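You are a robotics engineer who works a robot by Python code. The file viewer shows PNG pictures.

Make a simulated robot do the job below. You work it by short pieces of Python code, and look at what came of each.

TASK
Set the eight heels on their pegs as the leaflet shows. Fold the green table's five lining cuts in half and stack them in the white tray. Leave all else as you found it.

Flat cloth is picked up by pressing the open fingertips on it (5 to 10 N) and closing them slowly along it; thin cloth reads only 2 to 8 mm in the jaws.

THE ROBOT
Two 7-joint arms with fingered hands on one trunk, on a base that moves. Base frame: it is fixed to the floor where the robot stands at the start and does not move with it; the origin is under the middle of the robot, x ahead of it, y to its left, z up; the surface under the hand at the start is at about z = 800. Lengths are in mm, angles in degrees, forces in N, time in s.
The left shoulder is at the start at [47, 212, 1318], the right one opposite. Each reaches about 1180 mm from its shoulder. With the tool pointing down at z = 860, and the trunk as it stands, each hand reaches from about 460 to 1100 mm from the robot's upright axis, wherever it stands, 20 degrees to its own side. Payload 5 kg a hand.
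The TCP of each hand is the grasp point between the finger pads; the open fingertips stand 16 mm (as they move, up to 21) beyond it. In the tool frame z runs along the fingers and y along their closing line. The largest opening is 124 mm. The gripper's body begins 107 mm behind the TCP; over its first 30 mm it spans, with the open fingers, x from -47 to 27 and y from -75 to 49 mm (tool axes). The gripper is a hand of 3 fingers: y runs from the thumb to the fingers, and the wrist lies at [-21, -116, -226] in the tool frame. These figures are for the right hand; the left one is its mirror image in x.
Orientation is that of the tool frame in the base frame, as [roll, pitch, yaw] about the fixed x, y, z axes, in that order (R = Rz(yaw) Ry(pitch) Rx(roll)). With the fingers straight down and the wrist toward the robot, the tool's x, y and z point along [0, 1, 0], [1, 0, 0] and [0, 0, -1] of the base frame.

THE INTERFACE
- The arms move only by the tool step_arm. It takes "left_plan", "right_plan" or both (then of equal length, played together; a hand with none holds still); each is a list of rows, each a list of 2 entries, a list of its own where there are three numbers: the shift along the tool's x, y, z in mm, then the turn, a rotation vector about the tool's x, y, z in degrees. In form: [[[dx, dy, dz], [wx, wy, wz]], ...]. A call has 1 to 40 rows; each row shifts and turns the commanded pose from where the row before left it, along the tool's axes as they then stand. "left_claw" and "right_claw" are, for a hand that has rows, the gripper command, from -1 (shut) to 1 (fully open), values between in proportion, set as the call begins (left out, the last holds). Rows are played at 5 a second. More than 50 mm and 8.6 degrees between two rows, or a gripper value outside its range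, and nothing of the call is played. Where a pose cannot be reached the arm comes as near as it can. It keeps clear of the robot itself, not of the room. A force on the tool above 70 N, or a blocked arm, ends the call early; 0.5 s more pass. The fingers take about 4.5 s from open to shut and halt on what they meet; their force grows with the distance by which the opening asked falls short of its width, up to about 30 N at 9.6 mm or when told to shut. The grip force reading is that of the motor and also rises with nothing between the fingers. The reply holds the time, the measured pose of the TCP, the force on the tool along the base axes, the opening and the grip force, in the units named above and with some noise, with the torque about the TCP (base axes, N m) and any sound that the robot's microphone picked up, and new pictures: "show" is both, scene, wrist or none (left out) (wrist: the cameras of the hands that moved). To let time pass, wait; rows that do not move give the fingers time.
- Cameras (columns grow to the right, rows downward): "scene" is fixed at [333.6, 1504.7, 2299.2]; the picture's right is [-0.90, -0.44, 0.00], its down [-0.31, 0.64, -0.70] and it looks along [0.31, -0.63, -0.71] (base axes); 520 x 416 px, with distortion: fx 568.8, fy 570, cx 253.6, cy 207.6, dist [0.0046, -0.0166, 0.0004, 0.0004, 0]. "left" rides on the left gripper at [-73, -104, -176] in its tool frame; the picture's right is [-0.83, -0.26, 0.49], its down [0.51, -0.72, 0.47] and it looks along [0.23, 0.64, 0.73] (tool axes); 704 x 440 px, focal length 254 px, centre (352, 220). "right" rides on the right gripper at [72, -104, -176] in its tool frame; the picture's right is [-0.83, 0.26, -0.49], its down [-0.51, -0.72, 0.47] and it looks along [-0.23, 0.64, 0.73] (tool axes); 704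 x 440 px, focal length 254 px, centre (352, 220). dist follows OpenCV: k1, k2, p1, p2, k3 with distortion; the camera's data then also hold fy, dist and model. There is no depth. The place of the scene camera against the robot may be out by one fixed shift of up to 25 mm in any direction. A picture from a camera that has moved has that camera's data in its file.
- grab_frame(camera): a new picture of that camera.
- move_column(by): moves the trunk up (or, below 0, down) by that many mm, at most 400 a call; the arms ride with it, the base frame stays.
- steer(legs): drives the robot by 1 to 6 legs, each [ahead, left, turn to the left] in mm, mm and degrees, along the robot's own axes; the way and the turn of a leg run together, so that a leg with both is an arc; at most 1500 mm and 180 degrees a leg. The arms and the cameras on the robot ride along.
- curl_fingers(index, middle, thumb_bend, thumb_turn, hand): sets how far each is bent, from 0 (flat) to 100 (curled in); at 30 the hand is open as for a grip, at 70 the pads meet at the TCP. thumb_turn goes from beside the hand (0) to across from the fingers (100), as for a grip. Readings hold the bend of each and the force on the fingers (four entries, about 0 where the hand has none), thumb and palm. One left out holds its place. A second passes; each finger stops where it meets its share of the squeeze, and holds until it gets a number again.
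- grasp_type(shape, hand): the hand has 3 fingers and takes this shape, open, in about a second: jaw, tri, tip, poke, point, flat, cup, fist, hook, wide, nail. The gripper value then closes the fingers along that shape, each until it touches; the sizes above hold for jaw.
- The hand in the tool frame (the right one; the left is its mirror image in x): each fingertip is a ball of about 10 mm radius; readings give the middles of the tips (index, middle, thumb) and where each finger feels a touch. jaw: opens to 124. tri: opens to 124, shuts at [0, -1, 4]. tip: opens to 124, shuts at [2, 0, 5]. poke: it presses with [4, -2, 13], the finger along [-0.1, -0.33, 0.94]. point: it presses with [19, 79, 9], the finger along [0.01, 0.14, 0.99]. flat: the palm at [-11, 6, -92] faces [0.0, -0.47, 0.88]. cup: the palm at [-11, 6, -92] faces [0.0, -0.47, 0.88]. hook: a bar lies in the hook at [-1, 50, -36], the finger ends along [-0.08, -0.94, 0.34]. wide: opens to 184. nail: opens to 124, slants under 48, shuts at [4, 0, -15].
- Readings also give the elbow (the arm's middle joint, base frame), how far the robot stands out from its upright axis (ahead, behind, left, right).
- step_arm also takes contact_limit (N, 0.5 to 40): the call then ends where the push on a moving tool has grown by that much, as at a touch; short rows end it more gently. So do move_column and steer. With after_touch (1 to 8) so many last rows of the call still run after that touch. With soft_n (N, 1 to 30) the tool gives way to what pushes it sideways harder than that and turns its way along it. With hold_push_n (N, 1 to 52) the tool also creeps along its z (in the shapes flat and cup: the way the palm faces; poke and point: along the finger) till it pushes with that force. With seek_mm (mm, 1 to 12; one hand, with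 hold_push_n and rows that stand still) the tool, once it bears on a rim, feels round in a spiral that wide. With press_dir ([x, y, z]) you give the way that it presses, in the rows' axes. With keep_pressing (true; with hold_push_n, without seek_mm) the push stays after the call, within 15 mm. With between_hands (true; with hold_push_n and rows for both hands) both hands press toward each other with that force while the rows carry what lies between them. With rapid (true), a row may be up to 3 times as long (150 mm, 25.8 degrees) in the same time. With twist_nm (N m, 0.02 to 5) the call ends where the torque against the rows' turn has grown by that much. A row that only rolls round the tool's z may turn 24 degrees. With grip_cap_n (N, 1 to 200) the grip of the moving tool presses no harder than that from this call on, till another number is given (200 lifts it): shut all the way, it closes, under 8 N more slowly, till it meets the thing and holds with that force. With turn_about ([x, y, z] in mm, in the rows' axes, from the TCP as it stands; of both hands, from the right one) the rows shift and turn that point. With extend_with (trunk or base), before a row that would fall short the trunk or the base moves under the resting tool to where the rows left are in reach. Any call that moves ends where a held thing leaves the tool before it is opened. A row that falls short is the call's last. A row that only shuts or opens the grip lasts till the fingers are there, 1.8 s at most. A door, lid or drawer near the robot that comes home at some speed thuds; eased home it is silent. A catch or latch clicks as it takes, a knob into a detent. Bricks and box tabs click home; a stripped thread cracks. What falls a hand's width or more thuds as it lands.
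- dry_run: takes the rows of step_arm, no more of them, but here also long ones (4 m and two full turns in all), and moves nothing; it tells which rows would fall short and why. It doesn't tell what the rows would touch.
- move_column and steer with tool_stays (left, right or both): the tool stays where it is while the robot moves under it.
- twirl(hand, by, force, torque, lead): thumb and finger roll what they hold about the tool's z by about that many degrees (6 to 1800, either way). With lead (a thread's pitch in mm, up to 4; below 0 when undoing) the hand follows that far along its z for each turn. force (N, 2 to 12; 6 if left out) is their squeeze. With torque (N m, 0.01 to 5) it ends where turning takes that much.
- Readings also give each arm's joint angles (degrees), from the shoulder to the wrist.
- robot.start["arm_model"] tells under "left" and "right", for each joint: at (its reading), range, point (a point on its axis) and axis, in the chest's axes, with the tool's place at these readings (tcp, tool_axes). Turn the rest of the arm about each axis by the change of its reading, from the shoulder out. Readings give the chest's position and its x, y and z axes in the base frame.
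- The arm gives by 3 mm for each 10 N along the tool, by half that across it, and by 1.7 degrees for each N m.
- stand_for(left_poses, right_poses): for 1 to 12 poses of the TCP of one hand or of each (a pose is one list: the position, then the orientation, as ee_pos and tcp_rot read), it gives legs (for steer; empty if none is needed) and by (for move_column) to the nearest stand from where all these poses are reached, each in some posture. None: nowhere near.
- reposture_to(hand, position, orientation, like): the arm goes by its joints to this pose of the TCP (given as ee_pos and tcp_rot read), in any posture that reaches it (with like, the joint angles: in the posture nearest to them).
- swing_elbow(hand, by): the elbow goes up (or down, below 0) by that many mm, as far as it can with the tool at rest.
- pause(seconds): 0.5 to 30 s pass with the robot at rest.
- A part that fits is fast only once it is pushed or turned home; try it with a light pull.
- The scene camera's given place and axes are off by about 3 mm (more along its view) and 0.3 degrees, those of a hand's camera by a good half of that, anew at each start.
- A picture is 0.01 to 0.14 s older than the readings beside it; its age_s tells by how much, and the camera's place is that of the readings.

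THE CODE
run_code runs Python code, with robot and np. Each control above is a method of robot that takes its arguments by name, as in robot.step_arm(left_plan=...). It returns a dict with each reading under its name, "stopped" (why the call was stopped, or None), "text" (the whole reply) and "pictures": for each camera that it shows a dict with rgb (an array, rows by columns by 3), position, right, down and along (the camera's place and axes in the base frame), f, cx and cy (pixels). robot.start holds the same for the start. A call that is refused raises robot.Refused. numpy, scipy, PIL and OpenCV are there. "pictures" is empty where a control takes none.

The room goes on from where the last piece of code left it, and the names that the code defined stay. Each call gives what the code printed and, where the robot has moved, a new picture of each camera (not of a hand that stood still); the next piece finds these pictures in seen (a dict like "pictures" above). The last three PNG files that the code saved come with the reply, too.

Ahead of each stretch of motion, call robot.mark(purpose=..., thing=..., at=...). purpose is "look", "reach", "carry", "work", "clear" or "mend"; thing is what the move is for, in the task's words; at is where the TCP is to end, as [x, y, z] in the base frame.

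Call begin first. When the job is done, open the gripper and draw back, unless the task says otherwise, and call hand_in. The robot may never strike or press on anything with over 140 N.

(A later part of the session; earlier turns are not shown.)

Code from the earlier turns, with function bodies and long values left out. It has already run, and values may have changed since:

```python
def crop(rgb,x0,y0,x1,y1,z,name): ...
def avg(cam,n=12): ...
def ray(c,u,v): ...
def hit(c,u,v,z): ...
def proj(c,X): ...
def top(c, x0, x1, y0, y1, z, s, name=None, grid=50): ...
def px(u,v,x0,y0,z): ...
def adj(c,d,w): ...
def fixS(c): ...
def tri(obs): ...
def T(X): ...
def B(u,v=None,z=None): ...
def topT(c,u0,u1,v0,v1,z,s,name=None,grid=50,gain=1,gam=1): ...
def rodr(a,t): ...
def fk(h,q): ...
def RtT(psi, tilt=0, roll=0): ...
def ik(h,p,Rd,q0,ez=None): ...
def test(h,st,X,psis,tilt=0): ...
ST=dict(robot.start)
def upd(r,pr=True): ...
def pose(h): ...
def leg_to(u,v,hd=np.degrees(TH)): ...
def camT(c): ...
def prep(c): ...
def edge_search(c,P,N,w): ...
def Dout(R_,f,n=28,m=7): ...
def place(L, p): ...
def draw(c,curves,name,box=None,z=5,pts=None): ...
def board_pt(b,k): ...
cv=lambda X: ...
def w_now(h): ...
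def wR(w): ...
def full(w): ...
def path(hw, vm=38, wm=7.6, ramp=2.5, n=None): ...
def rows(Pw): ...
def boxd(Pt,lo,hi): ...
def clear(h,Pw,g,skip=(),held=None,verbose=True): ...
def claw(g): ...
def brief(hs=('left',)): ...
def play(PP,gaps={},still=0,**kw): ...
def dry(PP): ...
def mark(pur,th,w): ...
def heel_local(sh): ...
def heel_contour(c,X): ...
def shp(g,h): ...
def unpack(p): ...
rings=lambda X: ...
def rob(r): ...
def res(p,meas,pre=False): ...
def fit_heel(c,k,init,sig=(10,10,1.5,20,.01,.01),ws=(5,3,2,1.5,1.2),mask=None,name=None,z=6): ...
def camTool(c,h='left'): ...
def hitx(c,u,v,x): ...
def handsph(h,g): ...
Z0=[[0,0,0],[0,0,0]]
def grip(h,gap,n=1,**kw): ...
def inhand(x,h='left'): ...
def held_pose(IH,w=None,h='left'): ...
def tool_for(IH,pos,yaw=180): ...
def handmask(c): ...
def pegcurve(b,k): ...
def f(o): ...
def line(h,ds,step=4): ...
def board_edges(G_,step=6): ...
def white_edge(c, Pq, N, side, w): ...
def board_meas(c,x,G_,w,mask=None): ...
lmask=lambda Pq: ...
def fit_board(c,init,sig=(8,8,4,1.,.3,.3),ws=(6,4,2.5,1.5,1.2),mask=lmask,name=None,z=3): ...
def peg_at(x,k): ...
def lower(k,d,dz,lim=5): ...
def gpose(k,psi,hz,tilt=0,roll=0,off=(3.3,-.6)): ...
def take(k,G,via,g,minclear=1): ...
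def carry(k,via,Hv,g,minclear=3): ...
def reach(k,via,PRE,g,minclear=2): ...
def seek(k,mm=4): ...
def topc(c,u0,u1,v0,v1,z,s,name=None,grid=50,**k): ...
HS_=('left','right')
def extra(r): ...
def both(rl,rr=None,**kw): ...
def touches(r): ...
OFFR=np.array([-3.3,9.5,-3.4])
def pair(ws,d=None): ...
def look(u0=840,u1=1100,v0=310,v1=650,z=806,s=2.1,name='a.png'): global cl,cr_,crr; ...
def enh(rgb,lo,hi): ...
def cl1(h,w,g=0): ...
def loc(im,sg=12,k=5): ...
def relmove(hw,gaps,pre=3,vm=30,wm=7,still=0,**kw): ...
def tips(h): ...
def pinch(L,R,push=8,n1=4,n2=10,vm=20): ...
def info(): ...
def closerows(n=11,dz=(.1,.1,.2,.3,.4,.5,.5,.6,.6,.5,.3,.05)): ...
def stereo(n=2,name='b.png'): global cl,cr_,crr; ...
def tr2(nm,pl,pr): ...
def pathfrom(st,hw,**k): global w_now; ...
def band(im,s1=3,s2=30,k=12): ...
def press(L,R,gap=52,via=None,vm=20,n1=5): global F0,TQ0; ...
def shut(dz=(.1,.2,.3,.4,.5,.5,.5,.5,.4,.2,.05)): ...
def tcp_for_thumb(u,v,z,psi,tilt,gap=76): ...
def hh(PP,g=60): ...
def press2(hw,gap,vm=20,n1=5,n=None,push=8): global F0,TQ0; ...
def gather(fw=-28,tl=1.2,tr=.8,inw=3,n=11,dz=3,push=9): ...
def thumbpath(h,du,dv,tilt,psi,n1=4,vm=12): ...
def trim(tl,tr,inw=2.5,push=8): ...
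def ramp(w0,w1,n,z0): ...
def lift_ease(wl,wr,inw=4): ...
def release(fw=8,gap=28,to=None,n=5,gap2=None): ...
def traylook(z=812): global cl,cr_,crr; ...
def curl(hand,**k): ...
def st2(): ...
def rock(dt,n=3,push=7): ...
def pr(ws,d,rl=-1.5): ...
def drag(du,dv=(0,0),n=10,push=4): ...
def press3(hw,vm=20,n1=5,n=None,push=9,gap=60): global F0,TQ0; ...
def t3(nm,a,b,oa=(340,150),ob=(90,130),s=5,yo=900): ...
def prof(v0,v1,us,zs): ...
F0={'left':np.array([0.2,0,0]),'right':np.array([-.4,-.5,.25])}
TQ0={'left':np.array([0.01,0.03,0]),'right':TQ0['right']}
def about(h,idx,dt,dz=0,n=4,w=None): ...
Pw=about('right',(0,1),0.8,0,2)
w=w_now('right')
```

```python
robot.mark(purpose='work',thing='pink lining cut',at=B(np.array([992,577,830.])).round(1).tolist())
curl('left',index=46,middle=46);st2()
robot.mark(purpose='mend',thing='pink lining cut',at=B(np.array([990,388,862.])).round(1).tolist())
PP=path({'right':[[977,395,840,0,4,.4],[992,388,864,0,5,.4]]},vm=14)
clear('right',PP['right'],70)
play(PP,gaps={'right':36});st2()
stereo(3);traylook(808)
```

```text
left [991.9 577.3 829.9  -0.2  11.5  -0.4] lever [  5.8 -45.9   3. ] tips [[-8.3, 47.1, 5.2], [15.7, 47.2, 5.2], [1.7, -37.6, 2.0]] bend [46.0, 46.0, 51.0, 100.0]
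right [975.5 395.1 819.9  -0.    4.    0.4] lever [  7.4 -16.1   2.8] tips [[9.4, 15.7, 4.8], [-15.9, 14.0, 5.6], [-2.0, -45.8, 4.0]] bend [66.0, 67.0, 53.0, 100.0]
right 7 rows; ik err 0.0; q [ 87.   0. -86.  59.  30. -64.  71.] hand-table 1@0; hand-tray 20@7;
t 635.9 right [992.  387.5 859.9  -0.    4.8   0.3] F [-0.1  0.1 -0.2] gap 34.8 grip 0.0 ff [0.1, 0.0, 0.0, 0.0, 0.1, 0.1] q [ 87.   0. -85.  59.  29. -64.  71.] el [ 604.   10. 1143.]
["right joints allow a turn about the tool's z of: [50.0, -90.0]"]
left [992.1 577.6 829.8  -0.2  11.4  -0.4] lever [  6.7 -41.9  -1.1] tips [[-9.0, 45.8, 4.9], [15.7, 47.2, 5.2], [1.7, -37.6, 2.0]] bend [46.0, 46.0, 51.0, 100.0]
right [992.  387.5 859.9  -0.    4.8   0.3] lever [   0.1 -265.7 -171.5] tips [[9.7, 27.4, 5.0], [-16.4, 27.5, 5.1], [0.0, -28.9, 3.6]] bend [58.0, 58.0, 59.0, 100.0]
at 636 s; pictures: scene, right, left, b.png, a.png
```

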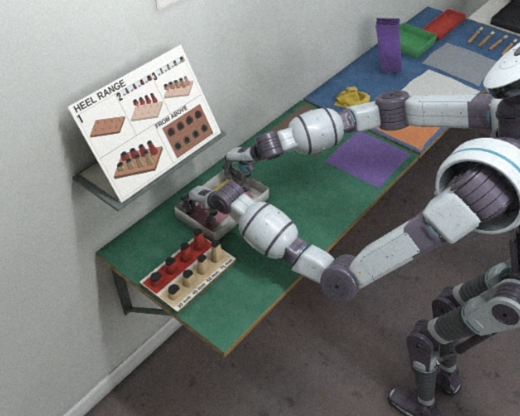

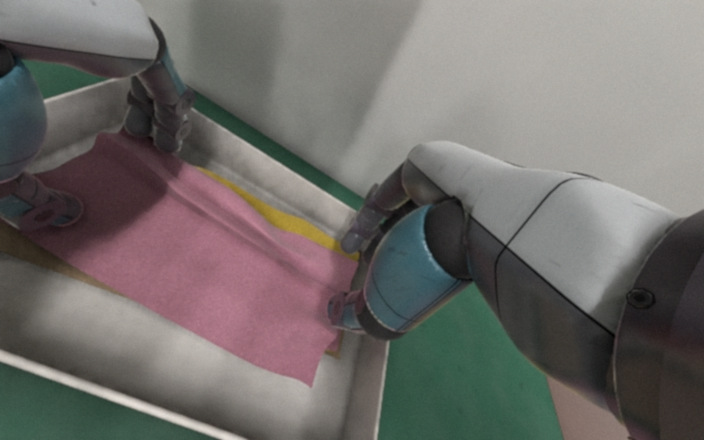

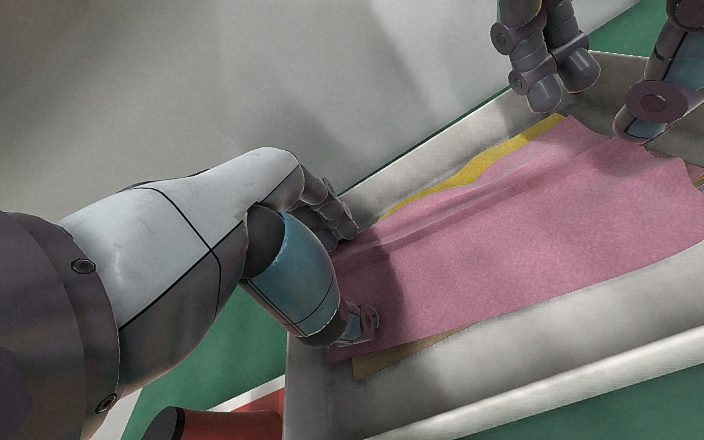

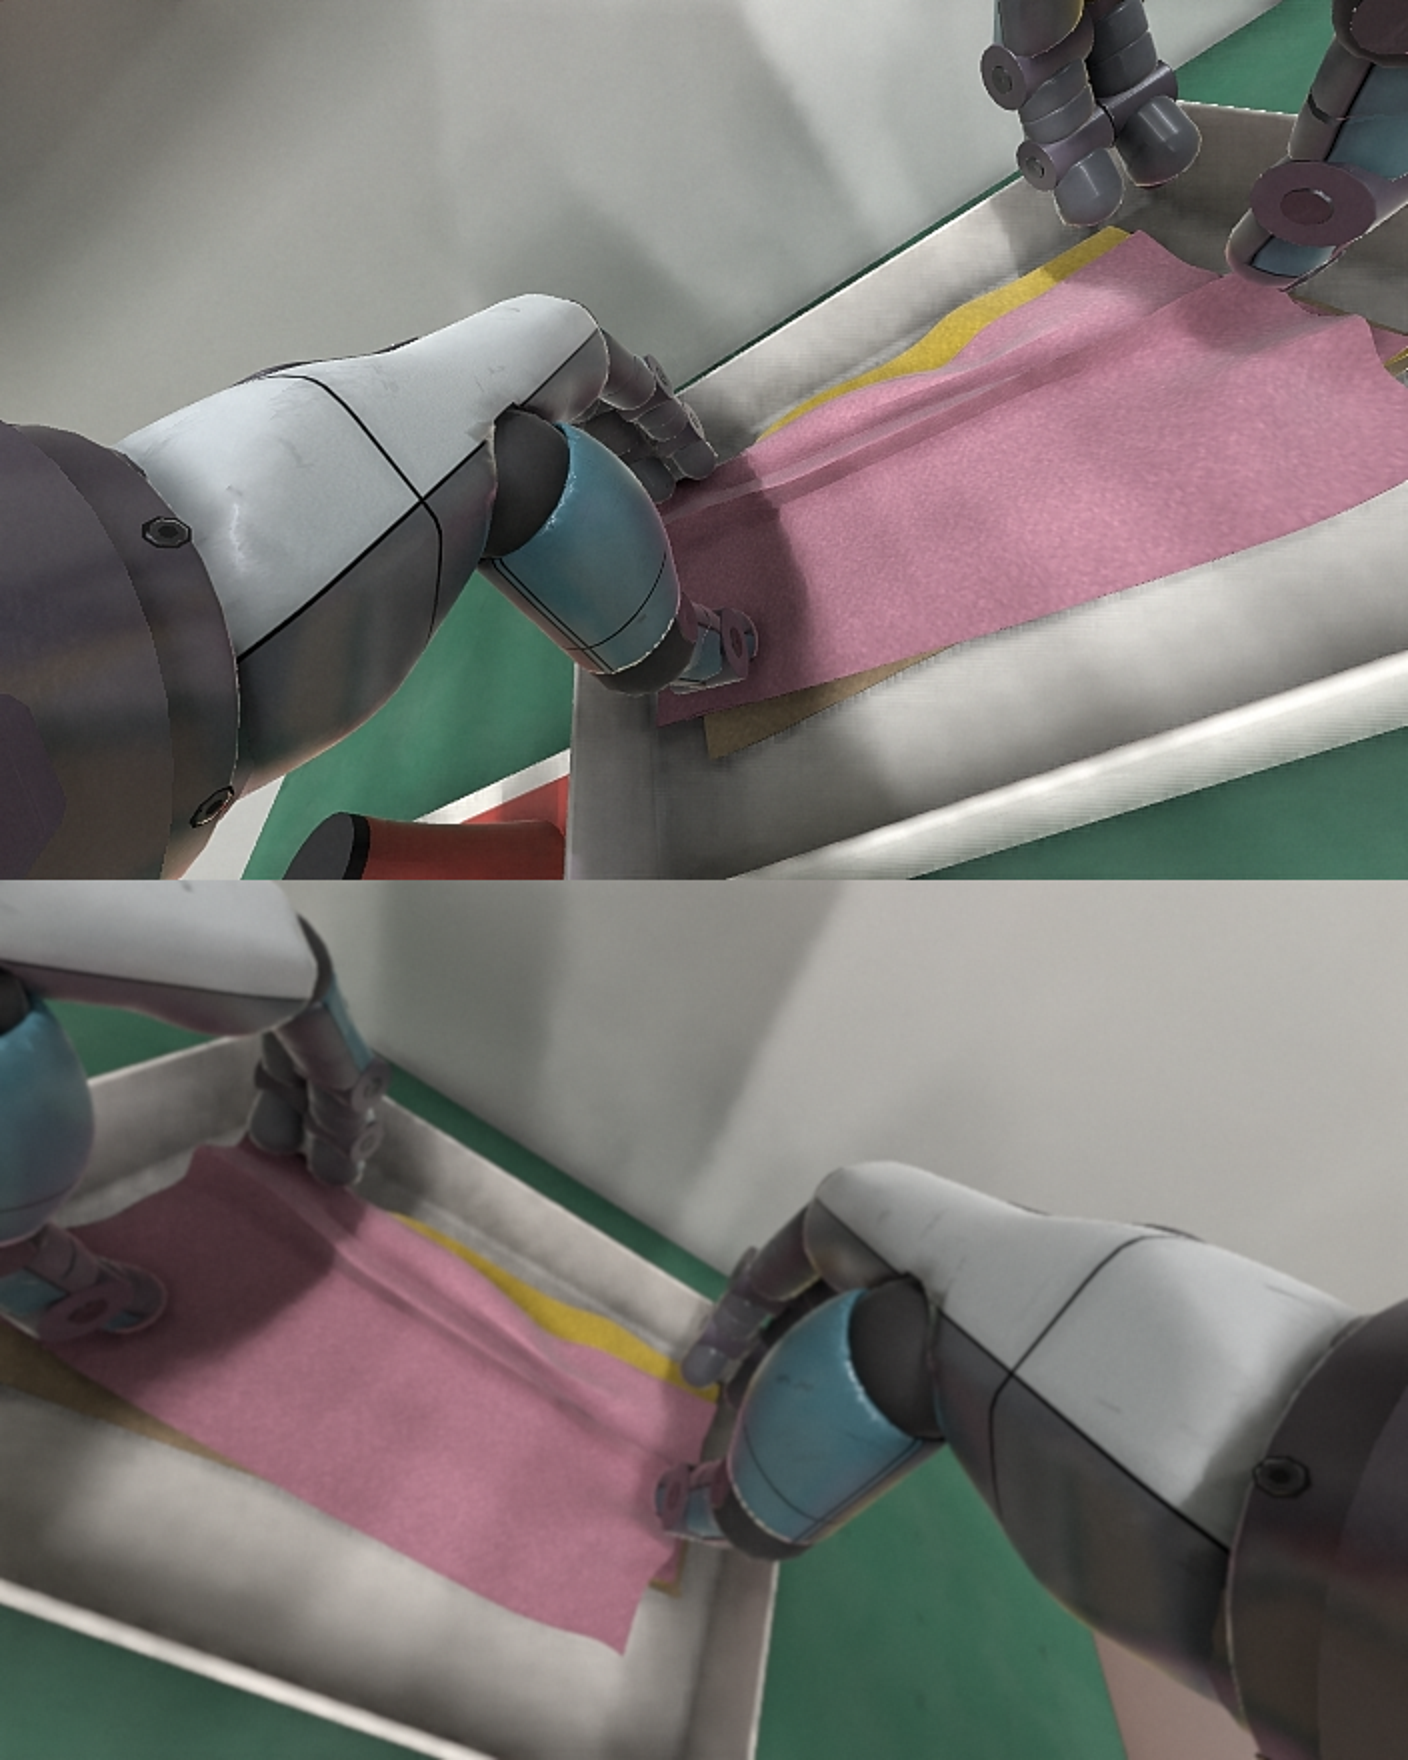

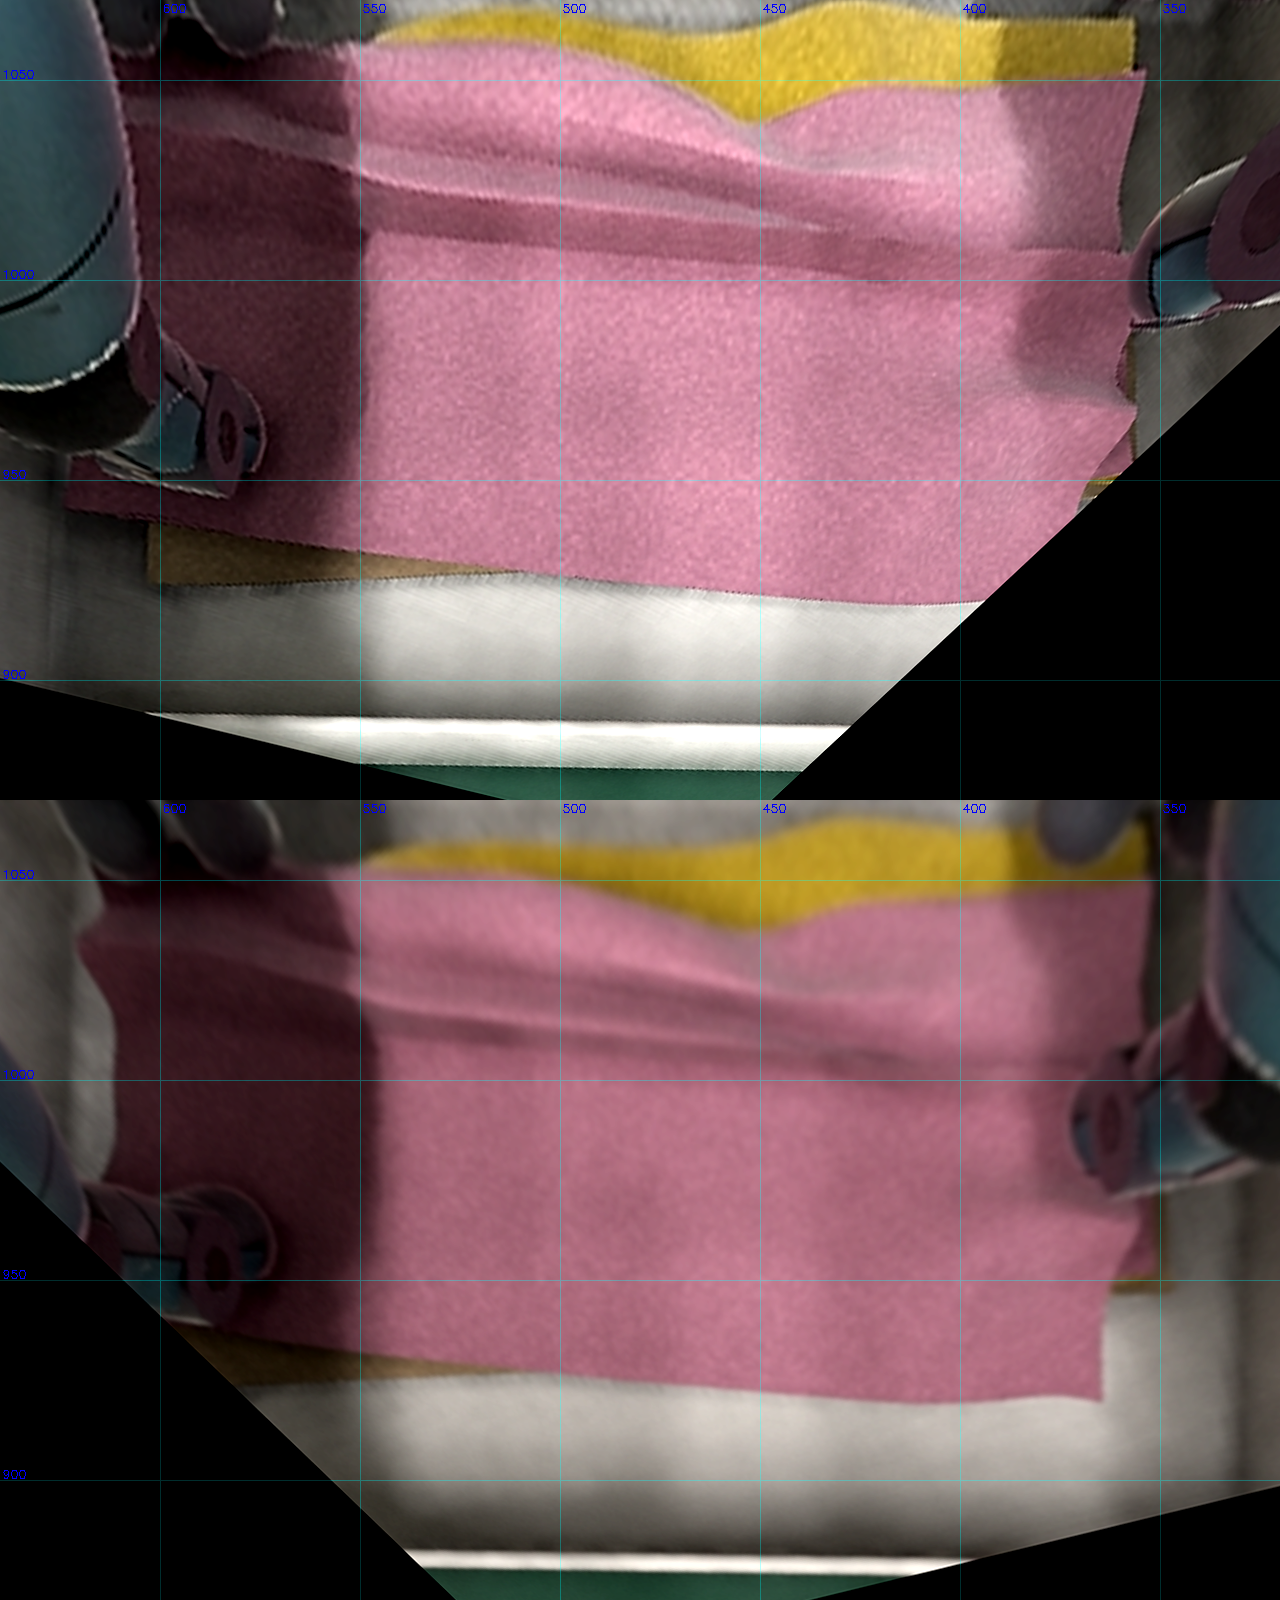

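```python
robot.mark(purpose='mend',thing='pink lining cut',at=B(np.array([993.7,394,821.])).round(1).tolist())
curl('right',index=67,middle=67,thumb_bend=31);info()
PP=path({'right':[[993.7,394.5,824,0,6.0,.4]]},vm=12)
clear('right',PP['right'],36);print(hh({'left':np.array([w_now('left')]*len(PP['right'])),'right':PP['right']},60))
play(PP)
TQ0['right']=T(np.array(ST['right_torque'],float));F0['right']=T(np.array(ST['right_contact_force'],float))*[1,1,0]
both([Z0]*4,hold_push_n=6);st2()
def tipw(h):
    w=w_now(h);return [(w[:3]-(OFFR if h=='right' else 0)+wR(w)@np.array(t)).round(1).tolist() for t in ST[h+'_fingertips']]
print(tipw('right'))
stereo(2)
```

```text
left tips [[-9.0, 45.8, 4.9], [15.7, 47.2, 5.2], [1.7, -37.6, 2.0]] torque [0.03 0.3  0.02]
right tips [[8.8, 13.7, 4.5], [-15.8, 14.3, 4.9], [-7.3, -70.0, 1.8]] torque [-0.02 -0.01 -0.01]
right 6 rows; ik err 0.0; q [ 85.  -2. -86.  55.  27. -60.  72.] hand-table 5@6; hand-tray 18@6;
(np.float64(22.2), 6, (np.int64(36), np.int64(36)), 40)
t 638.5 right [994.1 395.1 823.5   0.    5.9   0.5] F [-0.1  0.2  0.2] gap 70.8 grip 0.0 ff [0.0, 0.0, 0.0, 0.0, 0.0, 0.0] q [ 85.  -2. -87.  55.  27. -60.  72.] el [ 595.   27. 1129.]
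["right joints allow a turn about the tool's z of: [50.0, -80.0]"]
t 639.8 left [991.4 577.6 829.7  -0.2  11.4  -0.4] F [-0.8 -0.6  6.3] gap 69.9 grip 0.1 ff [0.0, 0.0, 0.1, 0.1, 0.0, 0.1] q [ 46.  21.  -3.  78.  23. -57.  -2.] el [400. 574. 942.]
t 639.8 right [994.2 394.6 820.2   0.2   5.6   0.5] F [1.5 0.3 5.2] gap 70.5 grip 0.6 ff [0.0, 0.0, 0.0, 0.0, 0.3, 0.0] q [ 84.  -2. -86.  54.  27. -60.  72.] el [ 594.   29. 1127.]
left [991.4 577.6 829.7  -0.2  11.4  -0.4] lever [  6.3 -36.1   4.3] tips [[-9.0, 45.8, 4.9], [15.7, 47.2, 5.2], [1.7, -37.6, 2.0]] bend [46.0, 46.0, 52.0, 100.0]
right [994.2 394.6 820.2   0.2   5.6   0.5] lever [  5.2 -56.4  -4.6] tips [[8.8, 13.7, 4.5], [-15.8, 14.3, 4.9], [-8.4, -70.3, 2.5]] bend [67.0, 67.0, 32.0, 100.0]
[[1011.5, 394.0, 820.5], [1012.3, 369.4, 820.0], [927.8, 376.6, 814.2]]
at 640 s; pictures: scene, right, b.png
```

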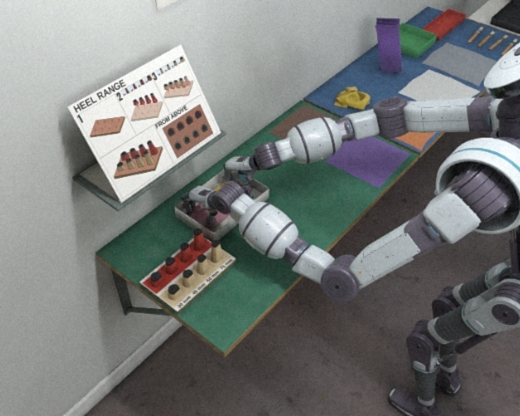

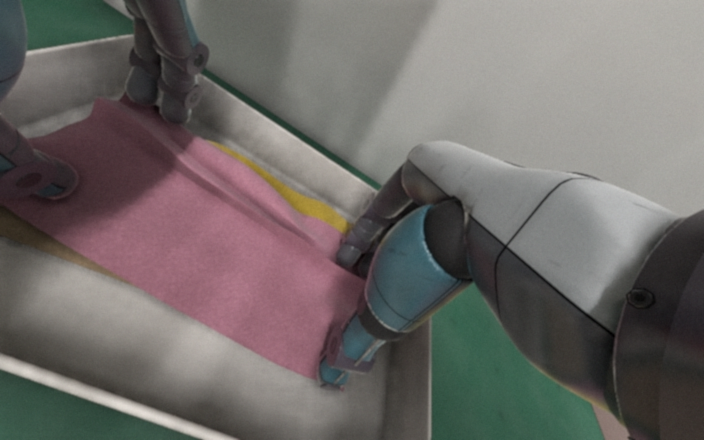

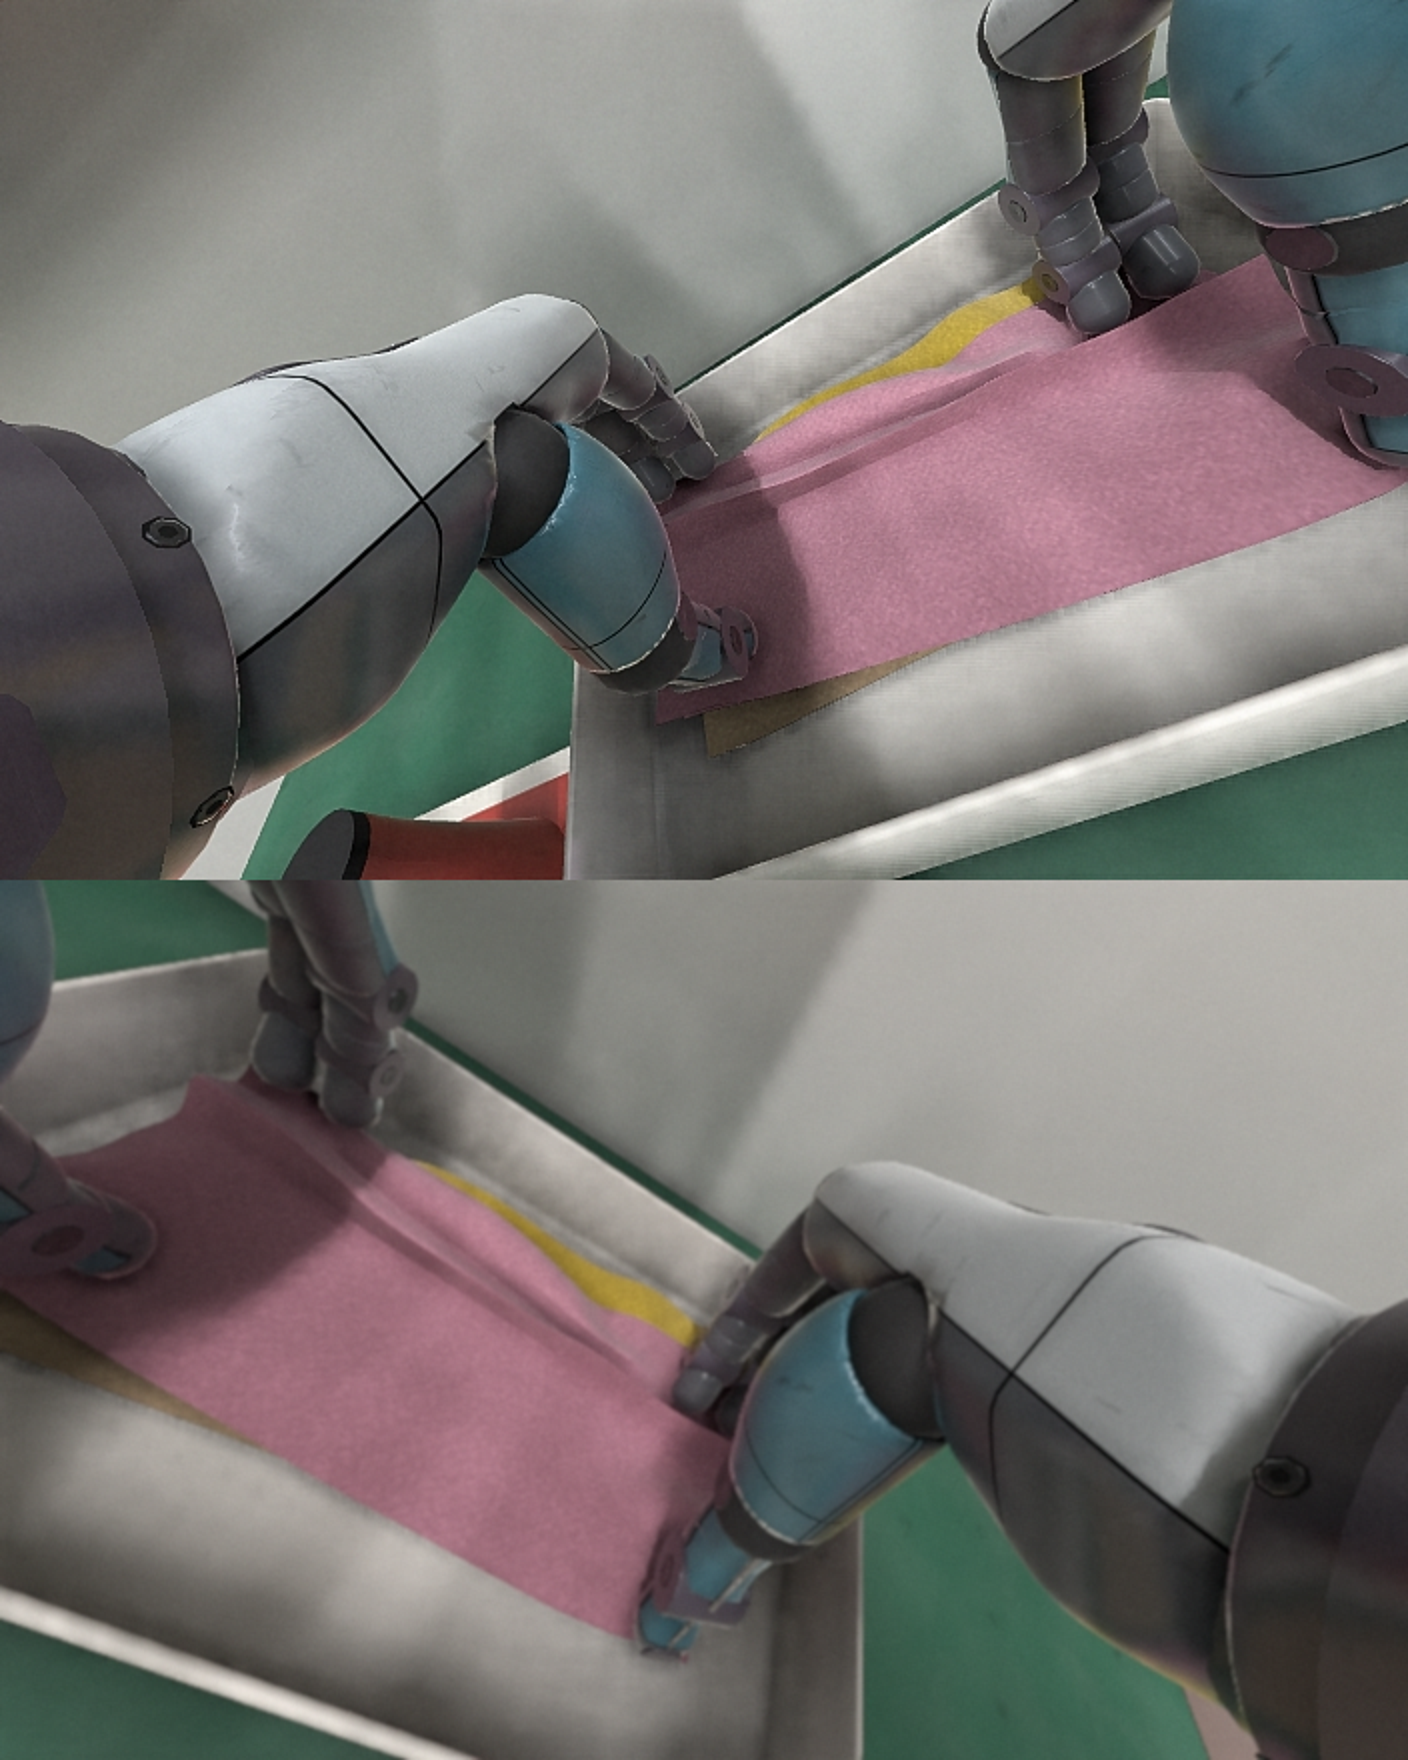

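```python
Pw=about('right',(2,),-1.6,0,2)
both([Z0]*3,rows(Pw)+[Z0],hold_push_n=6);st2()
curl('right',thumb_bend=48);st2();print(tipw('right'))
stereo(2);traylook(808)
```

```text
t 640.8 left [991.3 577.7 829.7  -0.2  11.5  -0.4] F [-0.9 -0.1  6.7] gap 69.9 grip 0.1 ff [0.0, 0.0, 0.0, 0.0, 0.1, 0.1] q [ 46.  21.  -3.  78.  23. -57.  -2.] el [400. 574. 942.]
t 640.8 right [994.9 395.  819.6   0.1   4.6   0.2] F [ 0.7 -1.1  5.8] gap 70.5 grip 0.0 ff [0.0, 0.1, 0.0, 0.1, 0.1, 0.0] q [ 85.  -2. -86.  52.  28. -60.  70.] el [ 594.   34. 1129.]
left [991.3 577.7 829.7  -0.2  11.5  -0.4] lever [  6.7 -30.6  -2.8] tips [[-9.0, 45.8, 4.9], [15.7, 47.2, 5.2], [1.7, -37.6, 2.0]] bend [46.0, 46.0, 52.0, 100.0]
right [994.9 395.  819.6   0.1   4.6   0.2] lever [  5.8 -11.4   9.5] tips [[8.8, 13.7, 4.5], [-15.8, 14.3, 4.9], [-8.4, -70.3, 2.5]] bend [67.0, 67.0, 33.0, 100.0]
left [991.5 577.8 829.8  -0.2  11.4  -0.4] lever [  5.1 -32.2  -3.6] tips [[-9.0, 45.8, 4.9], [15.7, 47.2, 5.2], [1.7, -37.6, 2.0]] bend [46.0, 46.0, 52.0, 100.0]
right [994.9 395.4 819.6   0.2   4.8   0.3] lever [ 6.9 -9.5  2. ] tips [[8.8, 13.7, 4.5], [-16.2, 14.8, 3.9], [0.0, -35.7, 3.2]] bend [67.0, 67.0, 57.0, 100.0]
[[1012.2, 394.7, 819.7], [1013.4, 369.7, 820.3], [962.9, 385.8, 816.8]]
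at 643 s; pictures: scene, right, b.png, a.png
```

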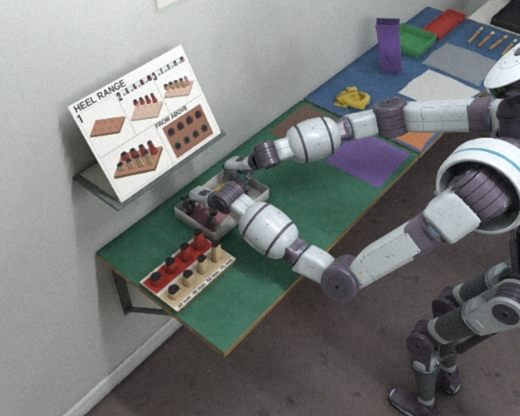

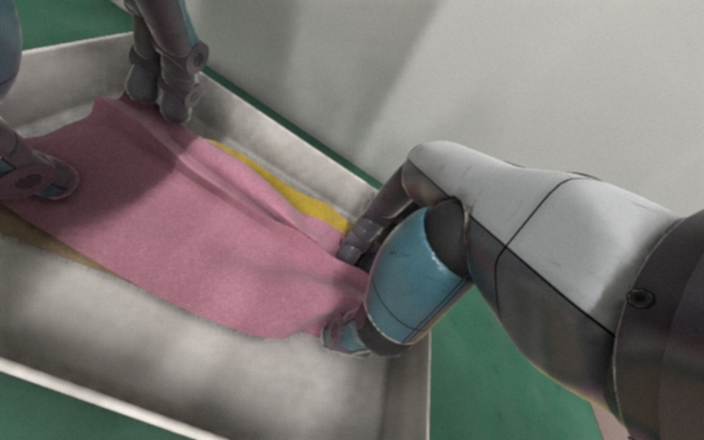

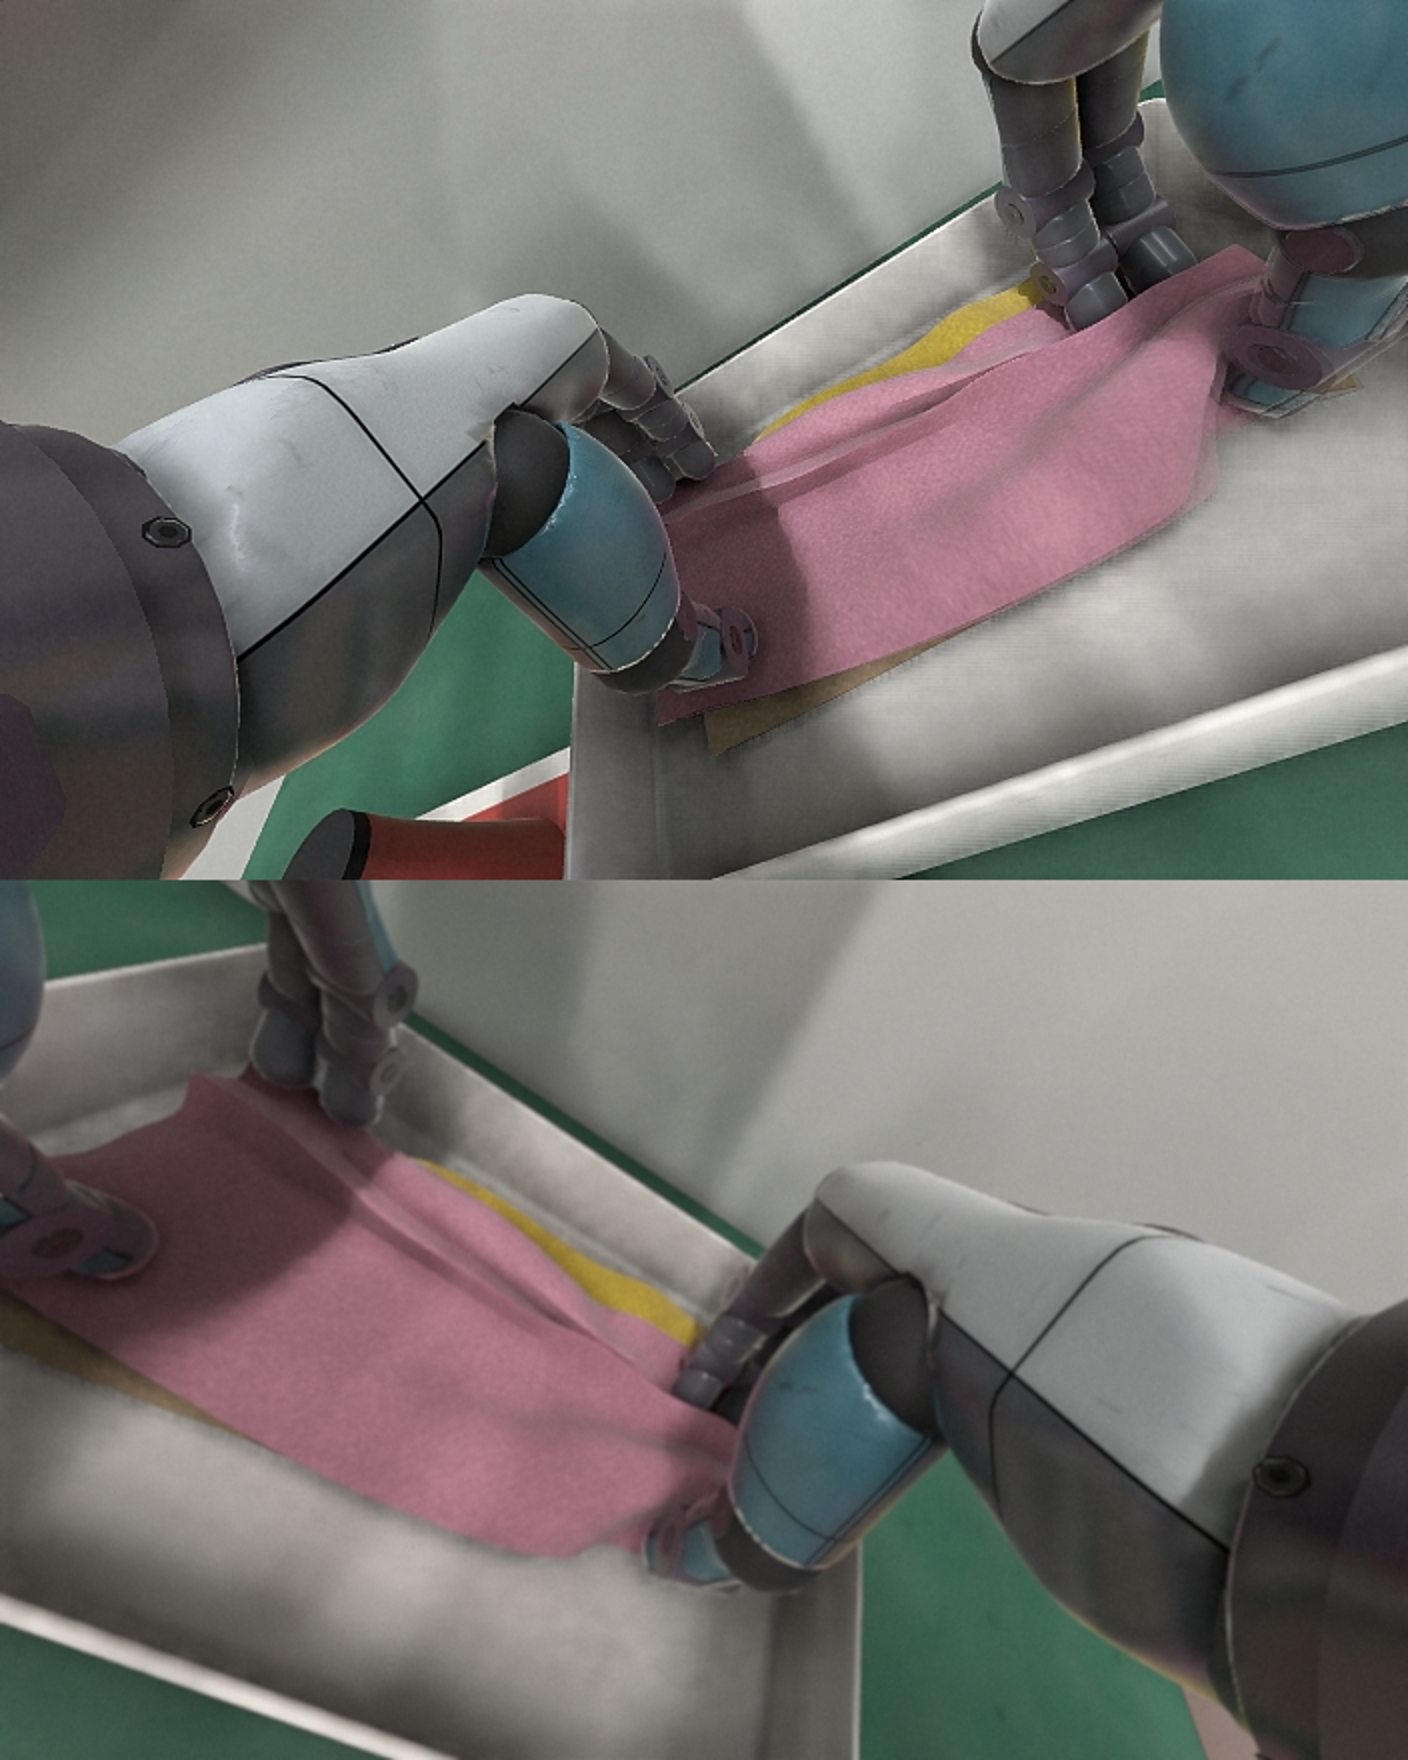

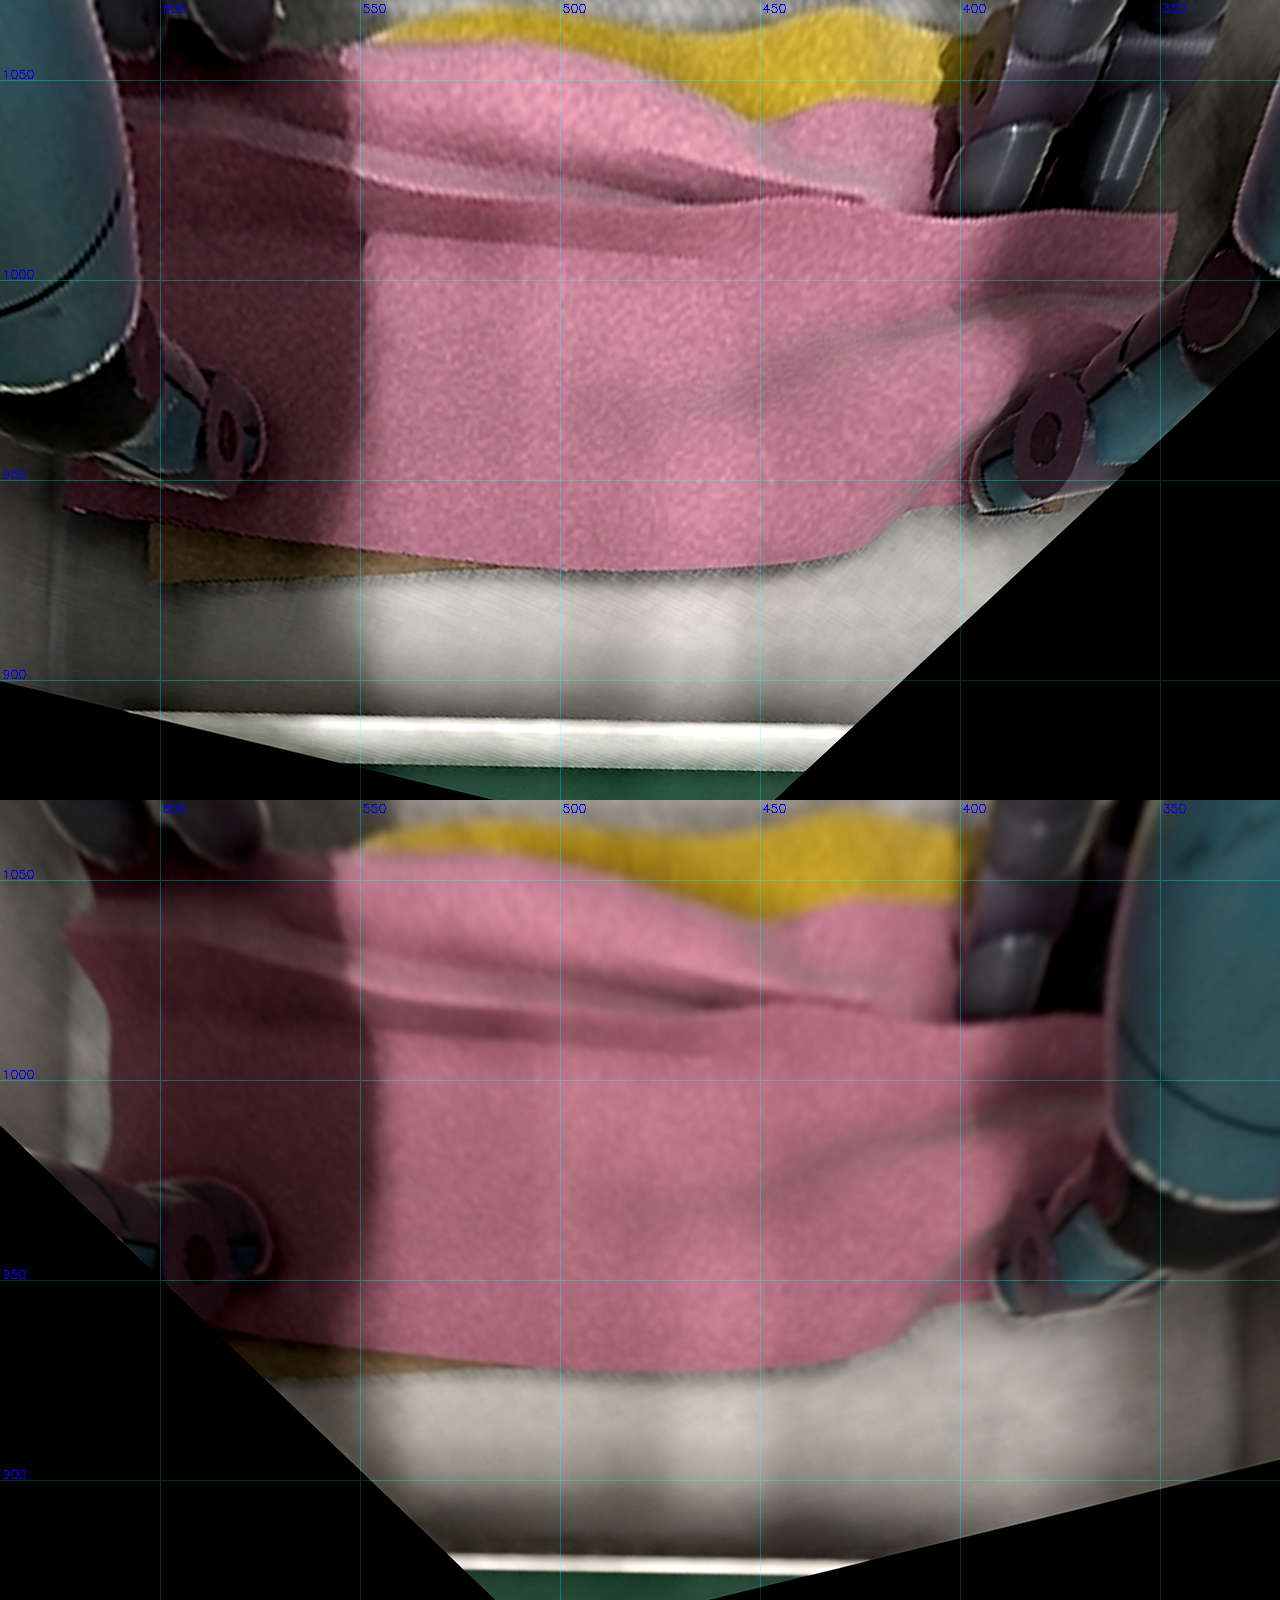

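```python
piv=np.array(tipw('left')[2]);n=8;s=np.linspace(0,1,n+1);s=s*s*(3-2*s)*.5+s*.5
PP={}
for h in HS_:
    w=w_now(h);off=OFFR if h=='right' else np.zeros(3);out=[]
    for x in s:
        a=np.radians(-4.0*x);Rz_=np.array([[np.cos(a),-np.sin(a),0],[np.sin(a),np.cos(a),0],[0,0,1]])
        q=w.copy();q[:3]=Rz_@(w[:3]-off-piv)+piv+off+np.array([-14,-1,0])*x;q[3]+=-4.0*x;out.append(q)
    PP[h]=np.array(out);clear(h,PP[h],60)
print(hh(PP,60))
robot.mark(purpose='work',thing='stack of lining cuts',at=B(PP['right'][-1][:3]).round(1).tolist())
both(rows(PP['left']),rows(PP['right']),hold_push_n=4);st2();print(tipw('left'),tipw('right'))
stereo(2);traylook(808)
```

```text
left 8 rows; ik err 0.0; q [ 45.  23.  -3.  80.  28. -57.  -6.] hand-table 6@0; hand-tray 18@0;
right 8 rows; ik err 0.0; q [ 84.  -1. -87.  59.  26. -66.  77.] hand-table 0@0; hand-tray 7@0;
(np.float64(23.4), 0, (np.int64(36), np.int64(36)), 40)
t 644.9 left [978.1 573.8 828.8  -4.1  11.7  -0.6] F [ 1.1 -0.   5.2] gap 67.3 grip 0.0 ff [0.0, 0.0, 0.0, 0.0, 0.1, 0.0] q [ 45.  23.  -3.  80.  28. -57.  -6.] el [387. 586. 940.]
t 644.9 right [967.6 391.7 820.   -3.8   4.4   0.5] F [1.4 0.5 4.7] gap 44.9 grip 0.2 ff [0.1, 0.1, 0.1, 0.0, 0.3, 0.0] q [ 83.  -0. -86.  59.  26. -66.  77.] el [ 591.   17. 1119.]
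left [978.1 573.8 828.8  -4.1  11.7  -0.6] lever [  5.2 -20.4  -0.7] tips [[-9.0, 45.8, 4.9], [15.7, 47.2, 5.2], [2.1, -35.6, 2.4]] bend [46.0, 46.0, 53.0, 100.0]
right [967.6 391.7 820.   -3.8   4.4   0.5] lever [  4.7 -29.   10.1] tips [[8.8, 13.7, 4.5], [-16.1, 13.5, 5.2], [-2.4, -44.0, 2.9]] bend [67.0, 67.0, 56.0, 100.0]
[[1023.2, 561.6, 833.4], [1026.4, 586.1, 833.1], [944.0, 578.2, 819.2]] [[985.4, 390.1, 820.0], [983.6, 365.3, 819.1], [927.2, 382.8, 817.1]]
at 645 s; pictures: scene, right, left, b.png, a.png
```

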